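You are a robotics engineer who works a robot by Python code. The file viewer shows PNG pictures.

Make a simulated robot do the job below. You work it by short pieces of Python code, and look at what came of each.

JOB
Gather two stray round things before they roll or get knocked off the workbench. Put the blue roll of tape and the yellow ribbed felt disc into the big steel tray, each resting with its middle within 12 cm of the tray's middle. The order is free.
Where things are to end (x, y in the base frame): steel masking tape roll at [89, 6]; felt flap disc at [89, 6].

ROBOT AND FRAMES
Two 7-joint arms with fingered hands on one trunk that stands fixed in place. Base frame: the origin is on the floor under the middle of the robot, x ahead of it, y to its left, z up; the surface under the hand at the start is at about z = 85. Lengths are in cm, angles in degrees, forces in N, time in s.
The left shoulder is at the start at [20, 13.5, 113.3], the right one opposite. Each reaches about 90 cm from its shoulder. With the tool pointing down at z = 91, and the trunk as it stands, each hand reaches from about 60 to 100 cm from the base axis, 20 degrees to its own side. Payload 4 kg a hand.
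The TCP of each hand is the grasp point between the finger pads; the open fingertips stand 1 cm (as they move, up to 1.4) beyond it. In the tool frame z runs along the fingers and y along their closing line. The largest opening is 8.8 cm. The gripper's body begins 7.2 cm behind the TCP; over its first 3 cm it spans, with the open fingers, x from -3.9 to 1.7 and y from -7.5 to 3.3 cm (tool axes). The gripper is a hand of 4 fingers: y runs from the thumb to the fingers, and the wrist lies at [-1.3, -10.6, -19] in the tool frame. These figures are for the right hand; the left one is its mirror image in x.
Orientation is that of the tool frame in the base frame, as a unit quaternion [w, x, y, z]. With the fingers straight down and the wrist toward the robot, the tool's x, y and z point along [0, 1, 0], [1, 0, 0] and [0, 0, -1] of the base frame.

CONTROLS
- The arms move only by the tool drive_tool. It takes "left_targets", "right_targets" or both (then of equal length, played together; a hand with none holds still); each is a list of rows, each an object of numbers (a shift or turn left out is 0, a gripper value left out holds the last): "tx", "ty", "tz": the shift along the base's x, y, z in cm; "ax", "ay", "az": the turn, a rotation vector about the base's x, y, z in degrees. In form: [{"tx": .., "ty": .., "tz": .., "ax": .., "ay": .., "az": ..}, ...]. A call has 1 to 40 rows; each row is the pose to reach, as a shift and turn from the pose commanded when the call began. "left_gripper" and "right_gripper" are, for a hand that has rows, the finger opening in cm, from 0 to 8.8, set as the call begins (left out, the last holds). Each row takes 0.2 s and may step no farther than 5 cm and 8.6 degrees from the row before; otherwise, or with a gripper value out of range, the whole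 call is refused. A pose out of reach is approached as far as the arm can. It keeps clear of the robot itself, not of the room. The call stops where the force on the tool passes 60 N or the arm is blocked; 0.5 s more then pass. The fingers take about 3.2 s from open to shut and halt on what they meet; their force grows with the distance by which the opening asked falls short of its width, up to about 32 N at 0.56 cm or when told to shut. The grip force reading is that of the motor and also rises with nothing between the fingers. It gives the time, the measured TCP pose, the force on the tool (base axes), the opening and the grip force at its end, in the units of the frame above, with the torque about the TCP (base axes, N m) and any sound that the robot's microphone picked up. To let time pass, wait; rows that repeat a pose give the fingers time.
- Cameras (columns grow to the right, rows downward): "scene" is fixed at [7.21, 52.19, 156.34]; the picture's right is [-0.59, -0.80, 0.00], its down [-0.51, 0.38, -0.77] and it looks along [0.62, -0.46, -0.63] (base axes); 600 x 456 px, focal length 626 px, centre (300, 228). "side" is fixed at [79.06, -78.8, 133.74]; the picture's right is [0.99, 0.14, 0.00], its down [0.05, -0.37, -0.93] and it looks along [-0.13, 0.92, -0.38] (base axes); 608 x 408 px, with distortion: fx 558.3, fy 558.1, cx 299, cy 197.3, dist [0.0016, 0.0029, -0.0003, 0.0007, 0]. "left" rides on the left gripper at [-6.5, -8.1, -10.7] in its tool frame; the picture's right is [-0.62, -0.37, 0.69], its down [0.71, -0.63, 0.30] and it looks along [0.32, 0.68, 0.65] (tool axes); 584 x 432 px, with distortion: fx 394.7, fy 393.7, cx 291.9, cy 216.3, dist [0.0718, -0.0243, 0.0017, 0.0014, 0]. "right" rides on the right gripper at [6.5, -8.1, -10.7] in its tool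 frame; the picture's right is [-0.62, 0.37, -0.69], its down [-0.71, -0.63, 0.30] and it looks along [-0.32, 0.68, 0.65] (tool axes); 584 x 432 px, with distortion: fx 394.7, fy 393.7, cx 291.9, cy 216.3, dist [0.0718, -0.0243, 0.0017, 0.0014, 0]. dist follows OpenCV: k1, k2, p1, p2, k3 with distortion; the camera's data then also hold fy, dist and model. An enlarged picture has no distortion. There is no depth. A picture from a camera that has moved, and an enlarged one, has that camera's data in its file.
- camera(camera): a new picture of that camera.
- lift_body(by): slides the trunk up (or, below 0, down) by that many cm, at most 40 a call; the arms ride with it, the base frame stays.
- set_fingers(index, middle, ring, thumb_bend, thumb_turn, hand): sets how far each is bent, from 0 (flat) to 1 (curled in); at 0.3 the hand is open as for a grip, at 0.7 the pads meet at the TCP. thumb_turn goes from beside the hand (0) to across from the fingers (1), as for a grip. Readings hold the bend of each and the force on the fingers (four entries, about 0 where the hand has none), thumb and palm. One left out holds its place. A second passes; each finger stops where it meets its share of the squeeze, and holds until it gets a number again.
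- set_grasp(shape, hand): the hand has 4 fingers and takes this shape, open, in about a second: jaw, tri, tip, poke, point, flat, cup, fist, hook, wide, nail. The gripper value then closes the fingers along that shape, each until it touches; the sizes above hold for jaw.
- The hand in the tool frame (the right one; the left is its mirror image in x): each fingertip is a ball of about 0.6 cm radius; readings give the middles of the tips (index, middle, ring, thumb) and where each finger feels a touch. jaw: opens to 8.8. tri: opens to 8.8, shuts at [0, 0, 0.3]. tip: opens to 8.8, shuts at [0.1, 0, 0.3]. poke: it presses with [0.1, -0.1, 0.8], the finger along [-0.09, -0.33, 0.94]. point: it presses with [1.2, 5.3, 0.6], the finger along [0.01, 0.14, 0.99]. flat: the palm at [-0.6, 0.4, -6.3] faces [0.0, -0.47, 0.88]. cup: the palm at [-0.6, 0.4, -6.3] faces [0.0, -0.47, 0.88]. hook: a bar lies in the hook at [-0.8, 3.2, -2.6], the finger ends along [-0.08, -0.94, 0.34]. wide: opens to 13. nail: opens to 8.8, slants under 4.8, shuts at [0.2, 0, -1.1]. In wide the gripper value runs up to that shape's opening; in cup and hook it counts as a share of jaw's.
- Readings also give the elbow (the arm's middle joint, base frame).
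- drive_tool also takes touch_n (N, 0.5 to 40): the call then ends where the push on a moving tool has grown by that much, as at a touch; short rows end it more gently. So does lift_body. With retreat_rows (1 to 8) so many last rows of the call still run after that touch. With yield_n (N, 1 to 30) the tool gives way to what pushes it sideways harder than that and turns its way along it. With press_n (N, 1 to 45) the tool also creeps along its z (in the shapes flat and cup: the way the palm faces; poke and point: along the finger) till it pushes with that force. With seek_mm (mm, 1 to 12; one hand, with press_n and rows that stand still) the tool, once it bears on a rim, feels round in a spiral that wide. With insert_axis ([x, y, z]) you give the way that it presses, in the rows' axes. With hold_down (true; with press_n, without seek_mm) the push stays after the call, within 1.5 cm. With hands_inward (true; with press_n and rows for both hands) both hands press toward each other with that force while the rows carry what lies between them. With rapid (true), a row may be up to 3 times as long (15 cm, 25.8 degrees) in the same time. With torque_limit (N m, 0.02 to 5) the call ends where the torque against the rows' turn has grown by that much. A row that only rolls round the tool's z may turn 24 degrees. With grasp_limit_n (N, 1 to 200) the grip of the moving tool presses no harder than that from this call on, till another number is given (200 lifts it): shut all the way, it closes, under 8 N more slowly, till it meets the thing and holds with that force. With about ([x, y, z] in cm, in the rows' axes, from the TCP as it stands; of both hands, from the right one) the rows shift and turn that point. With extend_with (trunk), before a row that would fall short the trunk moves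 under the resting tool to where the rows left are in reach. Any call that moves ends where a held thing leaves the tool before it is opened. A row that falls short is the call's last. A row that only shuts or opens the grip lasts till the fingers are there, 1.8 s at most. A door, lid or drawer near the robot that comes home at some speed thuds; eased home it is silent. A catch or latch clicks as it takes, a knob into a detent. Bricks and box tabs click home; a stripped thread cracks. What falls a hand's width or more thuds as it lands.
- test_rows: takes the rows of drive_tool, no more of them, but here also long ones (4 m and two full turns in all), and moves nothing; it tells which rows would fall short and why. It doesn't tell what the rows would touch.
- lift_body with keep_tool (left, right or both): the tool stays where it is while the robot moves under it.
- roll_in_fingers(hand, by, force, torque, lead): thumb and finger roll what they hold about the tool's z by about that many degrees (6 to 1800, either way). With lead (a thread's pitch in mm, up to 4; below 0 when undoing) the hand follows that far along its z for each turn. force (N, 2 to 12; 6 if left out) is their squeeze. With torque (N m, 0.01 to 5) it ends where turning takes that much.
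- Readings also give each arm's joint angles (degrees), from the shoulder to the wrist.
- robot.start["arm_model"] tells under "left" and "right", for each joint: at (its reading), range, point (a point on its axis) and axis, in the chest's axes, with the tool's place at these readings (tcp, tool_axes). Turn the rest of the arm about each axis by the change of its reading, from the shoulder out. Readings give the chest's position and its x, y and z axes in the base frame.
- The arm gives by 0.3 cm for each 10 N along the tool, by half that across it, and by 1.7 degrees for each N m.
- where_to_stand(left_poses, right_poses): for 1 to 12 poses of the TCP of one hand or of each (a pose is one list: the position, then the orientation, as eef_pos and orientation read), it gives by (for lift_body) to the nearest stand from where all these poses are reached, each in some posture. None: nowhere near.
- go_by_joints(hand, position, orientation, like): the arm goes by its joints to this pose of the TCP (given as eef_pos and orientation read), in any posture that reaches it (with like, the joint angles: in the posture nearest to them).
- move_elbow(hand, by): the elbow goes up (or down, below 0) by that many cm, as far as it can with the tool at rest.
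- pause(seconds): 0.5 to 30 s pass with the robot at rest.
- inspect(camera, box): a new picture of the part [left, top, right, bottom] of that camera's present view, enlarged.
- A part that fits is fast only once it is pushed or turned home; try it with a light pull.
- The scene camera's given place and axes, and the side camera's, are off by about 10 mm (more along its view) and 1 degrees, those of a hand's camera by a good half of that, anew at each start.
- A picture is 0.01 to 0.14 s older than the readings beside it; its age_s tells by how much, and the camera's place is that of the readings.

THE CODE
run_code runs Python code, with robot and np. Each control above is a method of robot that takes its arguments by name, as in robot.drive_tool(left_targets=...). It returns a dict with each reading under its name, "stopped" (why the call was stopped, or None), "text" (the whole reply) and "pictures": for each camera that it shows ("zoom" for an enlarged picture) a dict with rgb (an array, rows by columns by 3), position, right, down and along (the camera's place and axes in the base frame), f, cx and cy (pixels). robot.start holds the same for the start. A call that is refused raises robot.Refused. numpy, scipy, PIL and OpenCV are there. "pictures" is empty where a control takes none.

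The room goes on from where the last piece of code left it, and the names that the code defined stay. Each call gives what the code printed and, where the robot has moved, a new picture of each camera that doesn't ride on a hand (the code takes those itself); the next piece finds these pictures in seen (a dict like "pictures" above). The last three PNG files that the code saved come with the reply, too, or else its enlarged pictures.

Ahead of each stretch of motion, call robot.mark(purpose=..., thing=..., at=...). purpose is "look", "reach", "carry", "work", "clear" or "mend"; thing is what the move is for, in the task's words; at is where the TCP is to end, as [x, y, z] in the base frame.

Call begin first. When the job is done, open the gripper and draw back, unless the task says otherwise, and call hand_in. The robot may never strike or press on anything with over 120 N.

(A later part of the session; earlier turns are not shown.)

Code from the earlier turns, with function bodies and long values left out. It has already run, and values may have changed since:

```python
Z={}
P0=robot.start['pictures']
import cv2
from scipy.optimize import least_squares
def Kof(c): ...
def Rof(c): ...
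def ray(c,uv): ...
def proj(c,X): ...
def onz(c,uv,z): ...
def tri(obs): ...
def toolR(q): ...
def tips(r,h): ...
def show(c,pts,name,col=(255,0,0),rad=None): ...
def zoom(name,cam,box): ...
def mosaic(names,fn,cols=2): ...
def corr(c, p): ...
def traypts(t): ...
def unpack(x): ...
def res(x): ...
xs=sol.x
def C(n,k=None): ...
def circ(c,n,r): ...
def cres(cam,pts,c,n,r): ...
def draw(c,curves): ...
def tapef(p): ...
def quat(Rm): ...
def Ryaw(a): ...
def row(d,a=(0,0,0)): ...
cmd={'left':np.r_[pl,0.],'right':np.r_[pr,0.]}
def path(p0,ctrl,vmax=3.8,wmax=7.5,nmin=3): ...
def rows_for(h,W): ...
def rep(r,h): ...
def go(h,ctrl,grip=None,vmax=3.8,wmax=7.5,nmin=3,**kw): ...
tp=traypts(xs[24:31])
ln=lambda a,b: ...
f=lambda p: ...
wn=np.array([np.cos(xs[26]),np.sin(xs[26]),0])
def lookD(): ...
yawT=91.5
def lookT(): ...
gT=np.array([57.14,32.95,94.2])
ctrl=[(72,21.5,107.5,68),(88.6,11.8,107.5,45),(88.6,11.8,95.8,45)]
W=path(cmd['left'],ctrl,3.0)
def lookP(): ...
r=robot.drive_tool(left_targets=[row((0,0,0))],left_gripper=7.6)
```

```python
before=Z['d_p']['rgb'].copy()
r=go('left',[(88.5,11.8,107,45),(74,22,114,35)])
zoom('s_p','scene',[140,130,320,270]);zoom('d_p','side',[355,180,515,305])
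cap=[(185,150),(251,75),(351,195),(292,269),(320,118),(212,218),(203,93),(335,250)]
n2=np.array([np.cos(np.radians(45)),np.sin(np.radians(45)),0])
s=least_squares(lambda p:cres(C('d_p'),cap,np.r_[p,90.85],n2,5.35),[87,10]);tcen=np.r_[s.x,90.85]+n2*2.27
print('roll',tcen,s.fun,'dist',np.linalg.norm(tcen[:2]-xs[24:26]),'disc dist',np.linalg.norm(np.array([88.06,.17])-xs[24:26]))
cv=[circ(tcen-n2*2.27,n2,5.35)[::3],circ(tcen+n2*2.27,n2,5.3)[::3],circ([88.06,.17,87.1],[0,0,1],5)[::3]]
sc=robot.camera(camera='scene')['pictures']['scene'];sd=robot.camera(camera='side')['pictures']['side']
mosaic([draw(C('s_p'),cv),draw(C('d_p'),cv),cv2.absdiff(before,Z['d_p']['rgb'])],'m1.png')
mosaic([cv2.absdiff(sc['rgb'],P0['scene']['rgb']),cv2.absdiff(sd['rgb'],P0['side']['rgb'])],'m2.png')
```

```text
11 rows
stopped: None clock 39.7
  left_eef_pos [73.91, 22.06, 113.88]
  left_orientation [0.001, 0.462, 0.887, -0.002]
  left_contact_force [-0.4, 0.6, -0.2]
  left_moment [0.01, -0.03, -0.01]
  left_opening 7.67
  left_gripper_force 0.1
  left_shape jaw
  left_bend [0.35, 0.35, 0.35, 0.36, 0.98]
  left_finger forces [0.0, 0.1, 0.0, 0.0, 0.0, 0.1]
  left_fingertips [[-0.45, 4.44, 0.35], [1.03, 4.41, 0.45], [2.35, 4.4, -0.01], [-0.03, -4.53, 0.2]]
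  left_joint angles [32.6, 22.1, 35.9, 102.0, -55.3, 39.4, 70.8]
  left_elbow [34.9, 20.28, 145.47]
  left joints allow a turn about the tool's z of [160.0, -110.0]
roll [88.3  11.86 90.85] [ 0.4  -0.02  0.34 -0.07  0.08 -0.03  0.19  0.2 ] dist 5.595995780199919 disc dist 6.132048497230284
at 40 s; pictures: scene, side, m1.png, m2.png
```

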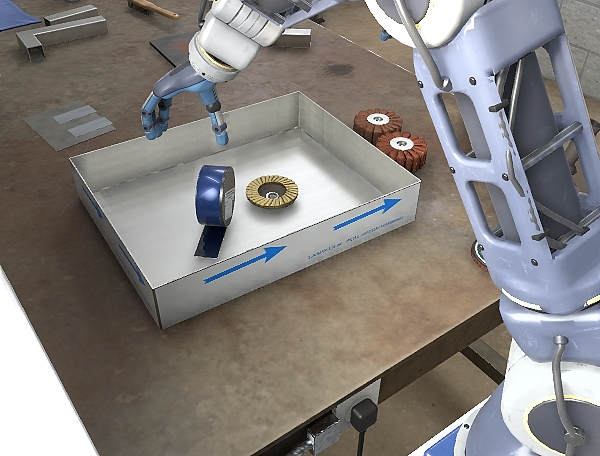

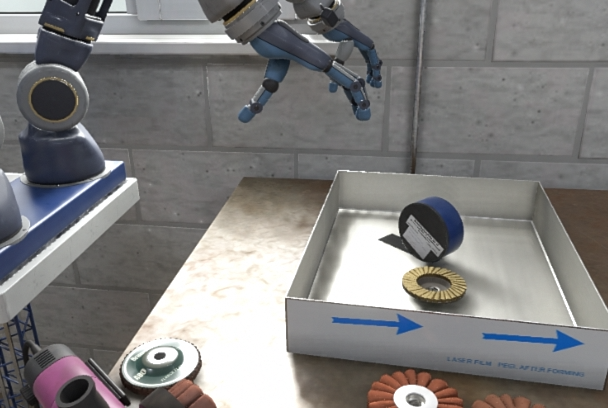

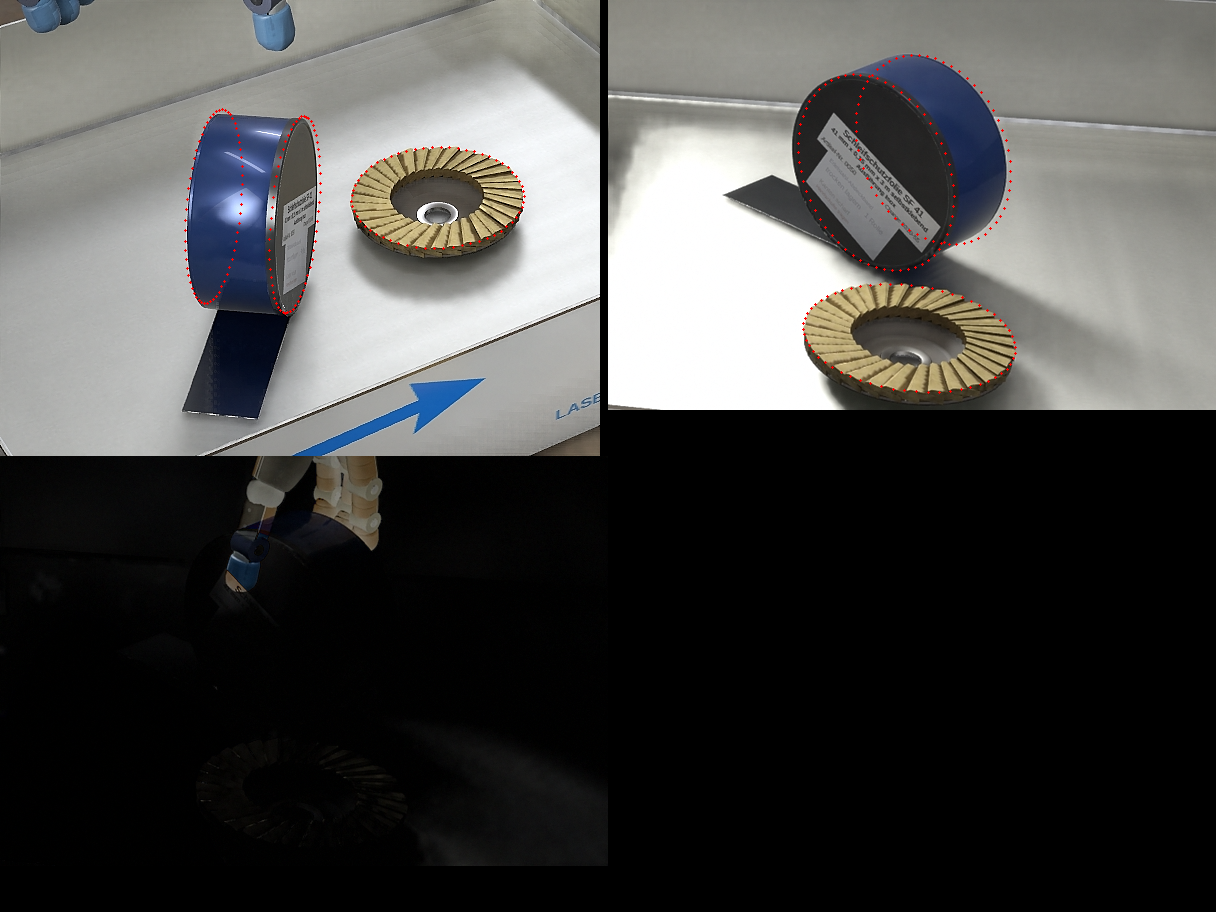

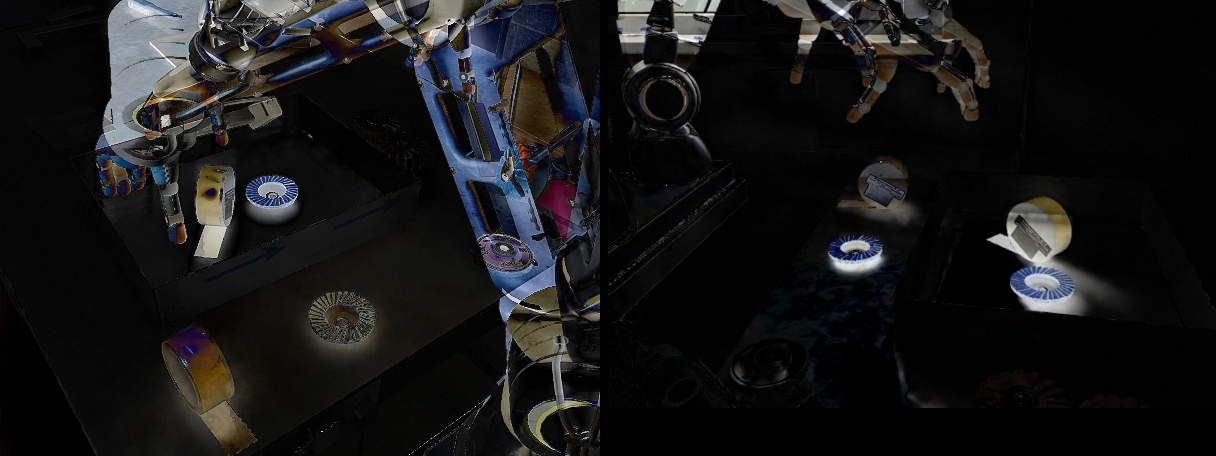

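Request:
hand_in()

```text
Handed in.
```

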